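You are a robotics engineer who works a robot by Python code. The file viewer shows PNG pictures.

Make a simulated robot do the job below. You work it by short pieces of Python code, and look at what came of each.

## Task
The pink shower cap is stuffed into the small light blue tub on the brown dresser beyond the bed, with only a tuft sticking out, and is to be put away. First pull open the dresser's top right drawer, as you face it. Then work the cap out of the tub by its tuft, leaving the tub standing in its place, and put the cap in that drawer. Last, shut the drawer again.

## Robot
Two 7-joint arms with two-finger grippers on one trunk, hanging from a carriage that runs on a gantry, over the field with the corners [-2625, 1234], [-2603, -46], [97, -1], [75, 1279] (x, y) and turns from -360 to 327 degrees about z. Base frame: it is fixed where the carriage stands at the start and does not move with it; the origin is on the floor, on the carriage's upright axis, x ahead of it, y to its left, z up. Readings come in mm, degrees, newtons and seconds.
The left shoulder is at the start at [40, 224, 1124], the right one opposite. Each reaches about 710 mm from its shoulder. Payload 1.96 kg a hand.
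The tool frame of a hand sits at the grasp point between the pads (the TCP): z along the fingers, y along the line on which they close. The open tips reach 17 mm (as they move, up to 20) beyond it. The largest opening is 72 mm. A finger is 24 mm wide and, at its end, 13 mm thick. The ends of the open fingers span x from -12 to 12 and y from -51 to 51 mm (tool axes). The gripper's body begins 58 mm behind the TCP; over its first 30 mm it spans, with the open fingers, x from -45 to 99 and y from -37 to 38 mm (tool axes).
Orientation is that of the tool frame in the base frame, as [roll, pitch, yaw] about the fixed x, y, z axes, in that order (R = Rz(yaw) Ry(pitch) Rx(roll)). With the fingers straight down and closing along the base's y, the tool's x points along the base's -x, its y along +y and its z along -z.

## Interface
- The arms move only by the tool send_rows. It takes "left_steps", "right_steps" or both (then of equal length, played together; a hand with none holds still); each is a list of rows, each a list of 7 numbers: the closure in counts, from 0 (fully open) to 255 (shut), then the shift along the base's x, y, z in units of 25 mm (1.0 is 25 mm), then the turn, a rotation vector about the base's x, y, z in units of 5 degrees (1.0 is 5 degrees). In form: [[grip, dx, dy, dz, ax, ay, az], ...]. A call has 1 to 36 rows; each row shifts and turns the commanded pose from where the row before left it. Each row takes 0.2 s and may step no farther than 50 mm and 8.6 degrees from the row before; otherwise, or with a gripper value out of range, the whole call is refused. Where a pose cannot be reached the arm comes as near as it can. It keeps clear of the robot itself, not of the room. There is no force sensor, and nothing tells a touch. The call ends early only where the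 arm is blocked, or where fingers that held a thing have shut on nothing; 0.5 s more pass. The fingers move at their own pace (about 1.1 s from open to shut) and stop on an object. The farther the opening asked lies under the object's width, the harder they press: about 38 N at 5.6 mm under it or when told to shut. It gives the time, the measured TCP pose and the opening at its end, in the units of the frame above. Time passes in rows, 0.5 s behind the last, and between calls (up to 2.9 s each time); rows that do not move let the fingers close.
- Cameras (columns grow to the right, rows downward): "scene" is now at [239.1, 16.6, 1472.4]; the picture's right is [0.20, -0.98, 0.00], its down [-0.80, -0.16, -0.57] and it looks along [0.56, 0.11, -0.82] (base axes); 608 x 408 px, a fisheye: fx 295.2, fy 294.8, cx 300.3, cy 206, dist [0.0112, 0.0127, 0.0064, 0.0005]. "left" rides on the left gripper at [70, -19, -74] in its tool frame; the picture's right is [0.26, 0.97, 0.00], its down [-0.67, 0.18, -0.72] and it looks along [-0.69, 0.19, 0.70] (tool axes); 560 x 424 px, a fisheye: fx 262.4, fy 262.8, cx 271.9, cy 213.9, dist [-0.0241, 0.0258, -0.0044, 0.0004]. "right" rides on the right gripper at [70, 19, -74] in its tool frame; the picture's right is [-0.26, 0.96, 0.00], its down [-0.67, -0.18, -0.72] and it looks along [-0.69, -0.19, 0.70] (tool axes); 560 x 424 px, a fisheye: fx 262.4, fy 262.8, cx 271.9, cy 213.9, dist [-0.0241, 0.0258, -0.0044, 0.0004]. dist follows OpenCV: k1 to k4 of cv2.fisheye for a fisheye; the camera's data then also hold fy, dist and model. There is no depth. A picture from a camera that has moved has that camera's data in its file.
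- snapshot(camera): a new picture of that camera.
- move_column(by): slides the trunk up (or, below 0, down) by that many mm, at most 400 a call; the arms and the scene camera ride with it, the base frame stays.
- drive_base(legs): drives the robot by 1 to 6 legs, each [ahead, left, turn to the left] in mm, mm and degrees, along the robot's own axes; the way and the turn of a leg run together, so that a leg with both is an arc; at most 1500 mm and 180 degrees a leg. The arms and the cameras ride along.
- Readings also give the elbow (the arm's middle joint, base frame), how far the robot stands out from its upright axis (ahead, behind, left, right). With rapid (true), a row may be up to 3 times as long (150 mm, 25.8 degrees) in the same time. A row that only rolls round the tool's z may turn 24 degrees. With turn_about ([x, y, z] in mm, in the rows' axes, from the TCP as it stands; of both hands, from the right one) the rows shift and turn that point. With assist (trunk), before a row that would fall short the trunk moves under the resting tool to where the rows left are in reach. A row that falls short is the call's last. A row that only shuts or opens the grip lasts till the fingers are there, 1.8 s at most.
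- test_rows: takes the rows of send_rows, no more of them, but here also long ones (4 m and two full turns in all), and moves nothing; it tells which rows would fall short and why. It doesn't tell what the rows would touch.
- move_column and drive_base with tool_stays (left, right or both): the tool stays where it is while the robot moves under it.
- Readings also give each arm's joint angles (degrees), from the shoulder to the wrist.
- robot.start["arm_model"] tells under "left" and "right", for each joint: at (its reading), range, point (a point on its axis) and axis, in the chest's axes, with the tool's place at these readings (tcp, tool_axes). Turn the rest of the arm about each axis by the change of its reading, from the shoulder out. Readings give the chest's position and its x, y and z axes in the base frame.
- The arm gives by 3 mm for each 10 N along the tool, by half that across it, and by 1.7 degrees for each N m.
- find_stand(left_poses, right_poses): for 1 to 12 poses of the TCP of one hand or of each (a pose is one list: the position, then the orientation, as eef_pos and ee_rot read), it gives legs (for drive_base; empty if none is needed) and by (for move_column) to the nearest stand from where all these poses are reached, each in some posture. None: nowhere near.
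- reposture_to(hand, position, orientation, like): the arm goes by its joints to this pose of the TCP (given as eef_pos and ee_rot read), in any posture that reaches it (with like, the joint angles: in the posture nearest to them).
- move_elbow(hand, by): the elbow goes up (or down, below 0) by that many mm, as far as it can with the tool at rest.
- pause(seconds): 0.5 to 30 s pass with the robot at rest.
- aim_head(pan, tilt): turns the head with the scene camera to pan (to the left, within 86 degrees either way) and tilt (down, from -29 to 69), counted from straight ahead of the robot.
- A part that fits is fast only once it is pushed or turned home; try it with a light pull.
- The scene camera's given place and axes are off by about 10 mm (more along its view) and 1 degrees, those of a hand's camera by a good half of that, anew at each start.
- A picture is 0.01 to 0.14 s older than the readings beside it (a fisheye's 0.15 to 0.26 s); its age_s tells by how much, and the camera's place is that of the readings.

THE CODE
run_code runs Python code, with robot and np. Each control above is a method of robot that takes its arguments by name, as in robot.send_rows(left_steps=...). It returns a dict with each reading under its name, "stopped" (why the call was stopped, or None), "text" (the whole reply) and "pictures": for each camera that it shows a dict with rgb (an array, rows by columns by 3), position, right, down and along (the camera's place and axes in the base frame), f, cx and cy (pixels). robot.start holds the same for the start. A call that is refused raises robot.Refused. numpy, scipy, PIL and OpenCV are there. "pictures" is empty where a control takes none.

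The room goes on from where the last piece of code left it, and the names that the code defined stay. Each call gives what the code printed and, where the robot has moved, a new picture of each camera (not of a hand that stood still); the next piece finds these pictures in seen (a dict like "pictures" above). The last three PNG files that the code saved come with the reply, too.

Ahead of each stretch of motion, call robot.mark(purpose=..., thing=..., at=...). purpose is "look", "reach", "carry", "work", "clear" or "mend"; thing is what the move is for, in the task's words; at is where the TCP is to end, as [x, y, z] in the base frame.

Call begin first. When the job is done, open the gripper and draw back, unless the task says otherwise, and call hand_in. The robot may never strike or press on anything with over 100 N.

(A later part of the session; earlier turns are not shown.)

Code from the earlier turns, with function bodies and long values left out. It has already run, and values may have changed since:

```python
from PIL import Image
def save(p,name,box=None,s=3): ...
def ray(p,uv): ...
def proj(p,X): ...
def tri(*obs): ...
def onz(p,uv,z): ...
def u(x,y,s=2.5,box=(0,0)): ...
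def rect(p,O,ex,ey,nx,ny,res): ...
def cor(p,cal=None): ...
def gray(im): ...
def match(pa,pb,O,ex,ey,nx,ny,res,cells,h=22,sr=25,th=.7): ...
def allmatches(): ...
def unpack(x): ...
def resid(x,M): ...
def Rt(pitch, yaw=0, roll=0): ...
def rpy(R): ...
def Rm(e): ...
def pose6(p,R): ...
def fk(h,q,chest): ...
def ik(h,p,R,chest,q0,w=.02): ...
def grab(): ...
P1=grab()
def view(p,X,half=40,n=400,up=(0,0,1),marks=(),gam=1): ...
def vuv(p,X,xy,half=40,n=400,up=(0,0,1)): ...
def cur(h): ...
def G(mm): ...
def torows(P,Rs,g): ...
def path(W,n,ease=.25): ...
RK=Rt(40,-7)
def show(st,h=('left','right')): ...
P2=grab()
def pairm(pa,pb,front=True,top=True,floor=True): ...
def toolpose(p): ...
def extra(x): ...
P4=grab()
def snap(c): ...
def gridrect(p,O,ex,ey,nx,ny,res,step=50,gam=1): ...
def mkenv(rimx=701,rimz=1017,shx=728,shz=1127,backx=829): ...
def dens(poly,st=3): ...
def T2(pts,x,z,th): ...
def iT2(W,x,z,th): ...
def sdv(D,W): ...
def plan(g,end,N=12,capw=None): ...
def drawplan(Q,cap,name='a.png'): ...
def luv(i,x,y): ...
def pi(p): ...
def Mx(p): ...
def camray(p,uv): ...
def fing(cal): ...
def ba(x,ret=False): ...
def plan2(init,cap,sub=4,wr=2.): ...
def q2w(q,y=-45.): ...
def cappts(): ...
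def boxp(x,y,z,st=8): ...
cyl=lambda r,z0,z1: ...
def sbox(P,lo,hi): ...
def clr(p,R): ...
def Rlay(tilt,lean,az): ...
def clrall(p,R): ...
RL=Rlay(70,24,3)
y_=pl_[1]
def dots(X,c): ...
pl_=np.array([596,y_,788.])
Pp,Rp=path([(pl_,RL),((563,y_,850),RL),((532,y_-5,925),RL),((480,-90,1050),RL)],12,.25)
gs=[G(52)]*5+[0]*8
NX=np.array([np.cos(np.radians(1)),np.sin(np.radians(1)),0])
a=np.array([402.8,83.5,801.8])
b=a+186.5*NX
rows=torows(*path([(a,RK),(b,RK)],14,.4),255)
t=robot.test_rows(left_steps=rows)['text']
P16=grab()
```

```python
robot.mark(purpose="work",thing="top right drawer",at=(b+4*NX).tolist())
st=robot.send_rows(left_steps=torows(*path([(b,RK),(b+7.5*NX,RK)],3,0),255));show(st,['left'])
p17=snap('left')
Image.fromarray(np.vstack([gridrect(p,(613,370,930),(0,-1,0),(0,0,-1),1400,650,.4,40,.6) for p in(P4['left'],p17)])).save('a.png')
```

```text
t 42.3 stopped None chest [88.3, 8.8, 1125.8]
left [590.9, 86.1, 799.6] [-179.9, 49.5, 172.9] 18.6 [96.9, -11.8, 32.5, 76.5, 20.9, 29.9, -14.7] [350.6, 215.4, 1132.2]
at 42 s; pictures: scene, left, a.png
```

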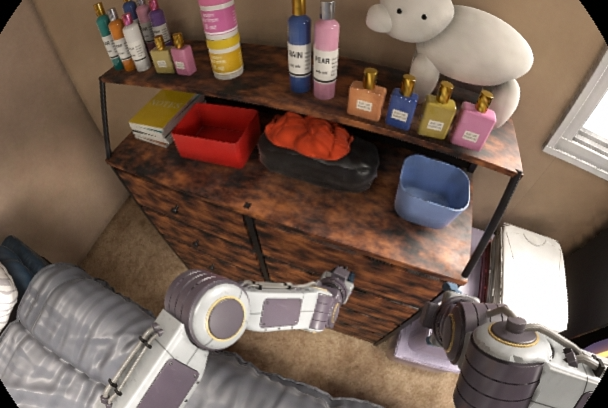

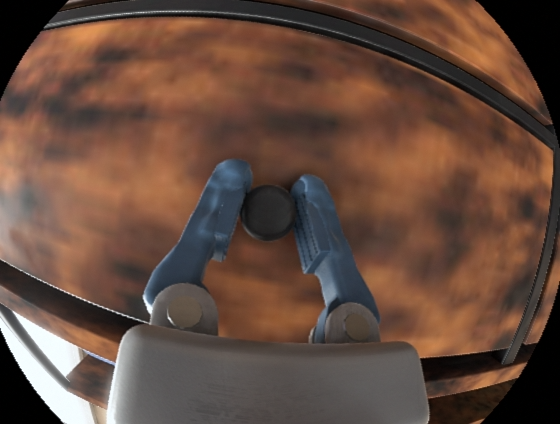

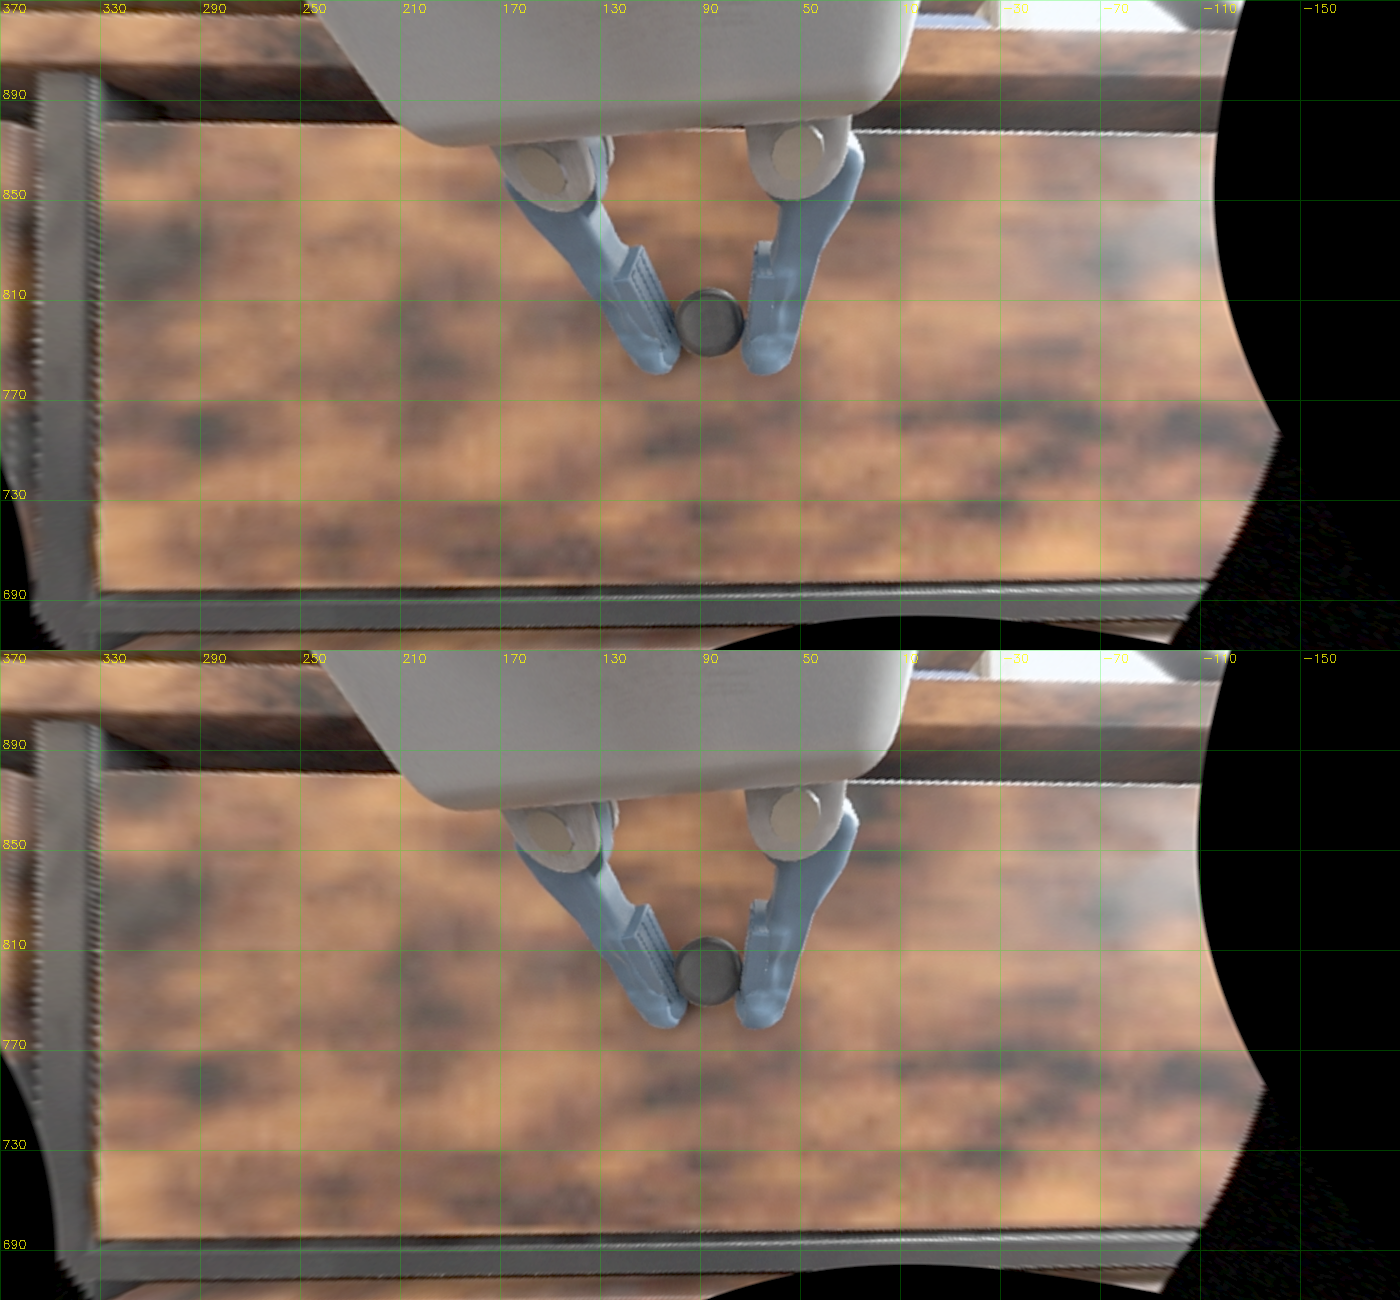

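```python
a=np.array([589,86,801.]);e_=np.array([485,115,905.])
robot.mark(purpose="clear",thing="top right drawer's knob",at=e_.tolist())
rows=[[G(42),-2.5/25,0,1/25,0,0,0],[G(42),0,0,0,0,0,0],[G(42),0,0,0,0,0,0],[G(42),0,0,0,0,0,0]]+torows(*path([(a,RK),(e_,RK)],7,.35),[G(42)]*3+[0]*5)
t=robot.test_rows(left_steps=rows)['text'];print(t)
if 'every row' in t:
    st=robot.send_rows(left_steps=rows);show(st)
    ps=snap('scene');pL=snap('left')
    Image.fromarray(np.hstack([gridrect(p,(880,80,1020),(0,-1,0),(-1,0,0),600,650,.4,20) for p in (P1['scene'],ps)])).save('a.png')
    Image.fromarray(np.vstack([gridrect(p,(613,400,930),(0,-1,0),(0,0,-1),1200,520,.5,40,.6) for p in(P2['left'],pL)])).save('b.png')
```

```text
every row is in reach
t 45.0 stopped None chest [89.9, 8.7, 1124.4]
left [490.4, 116.9, 907.0] [180.0, 49.9, 173.0] 71.5 [121.6, 0.5, 44.6, 120.3, 40.4, 41.3, 3.8] [316.7, 260.3, 1242.9]
right [477.6, -88.7, 1049.6] [-155.9, -6.1, -89.9] 71.7 [147.7, 25.0, 59.0, 125.3, 70.6, -18.3, -79.6] [326.0, -260.6, 1324.6]
at 45 s; pictures: scene, left, a.png, b.png
```

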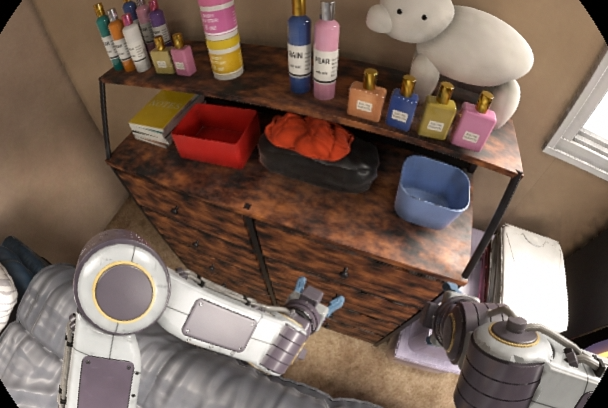

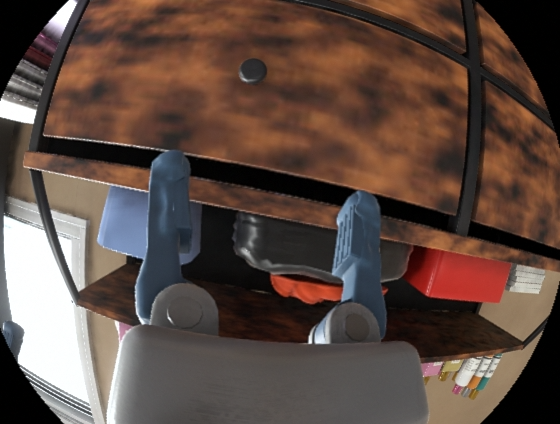

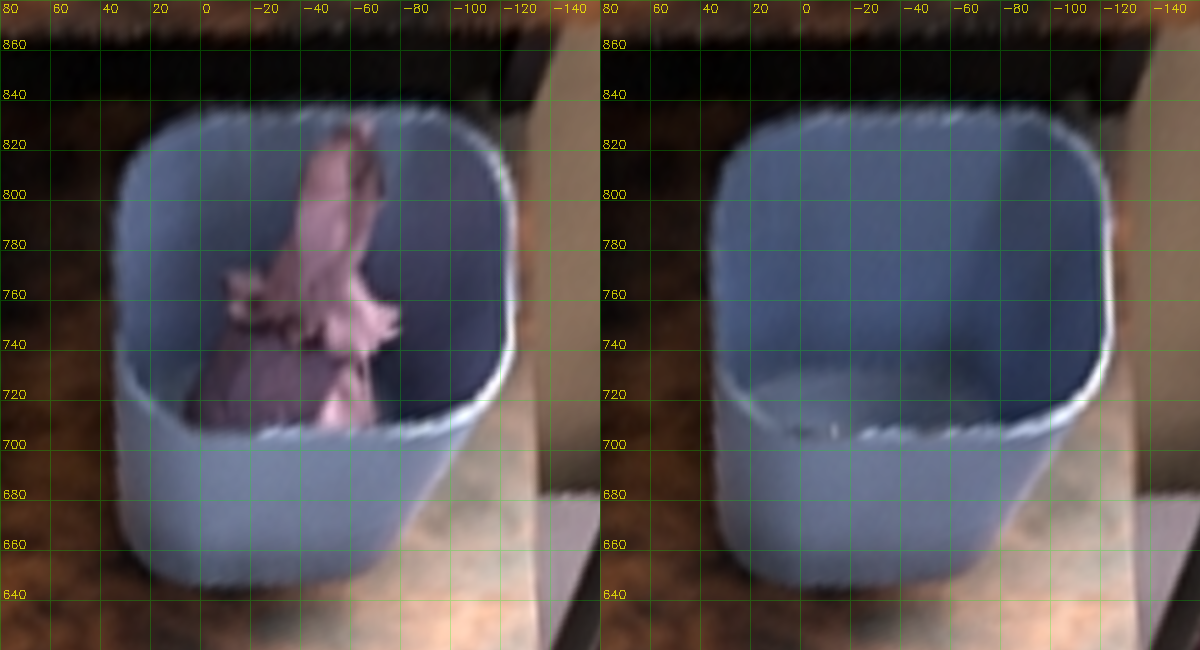

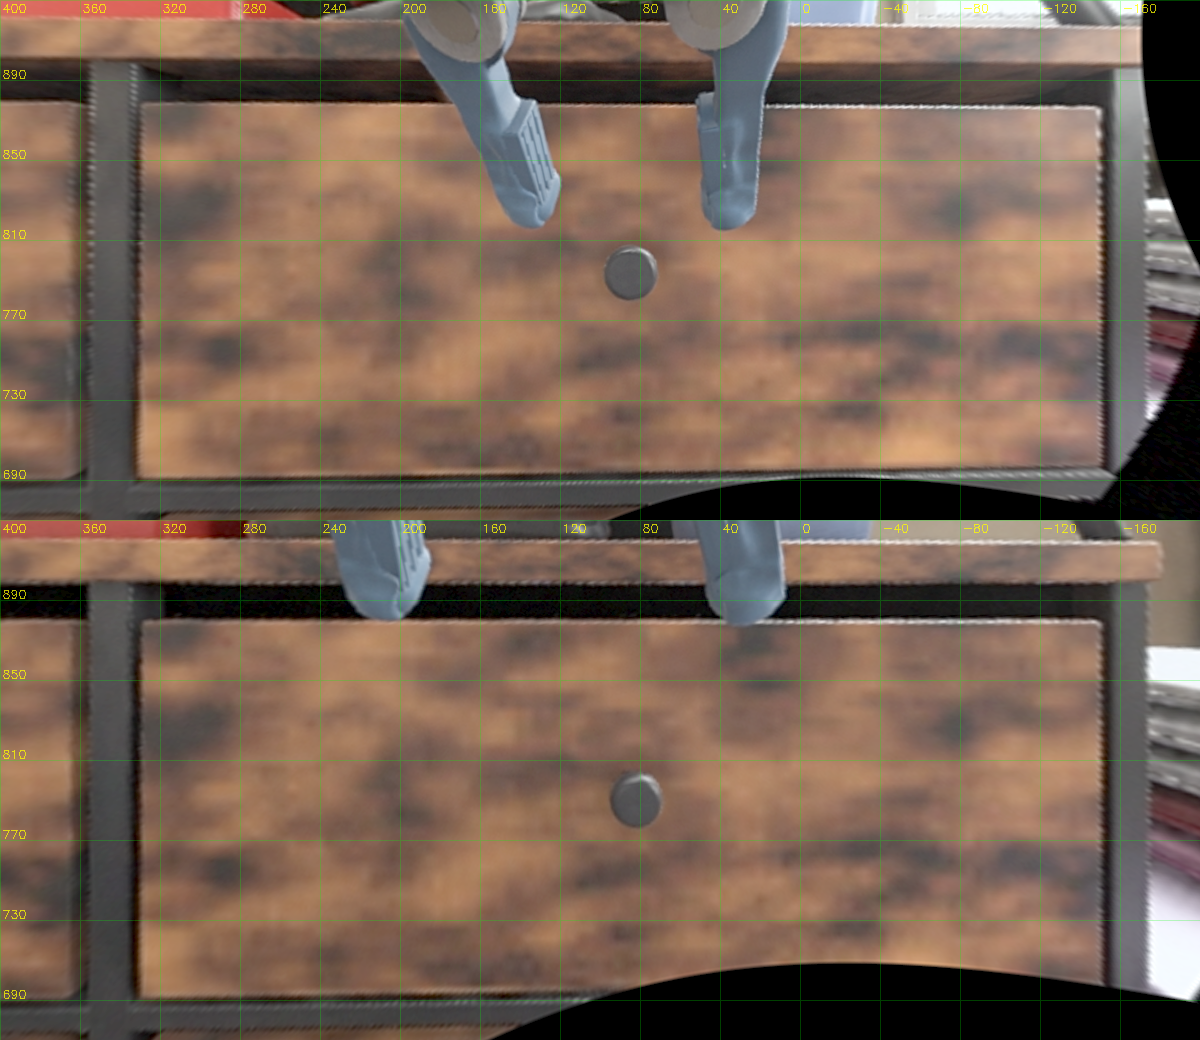

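Request:
hand_in()

```text
Handed in.
```

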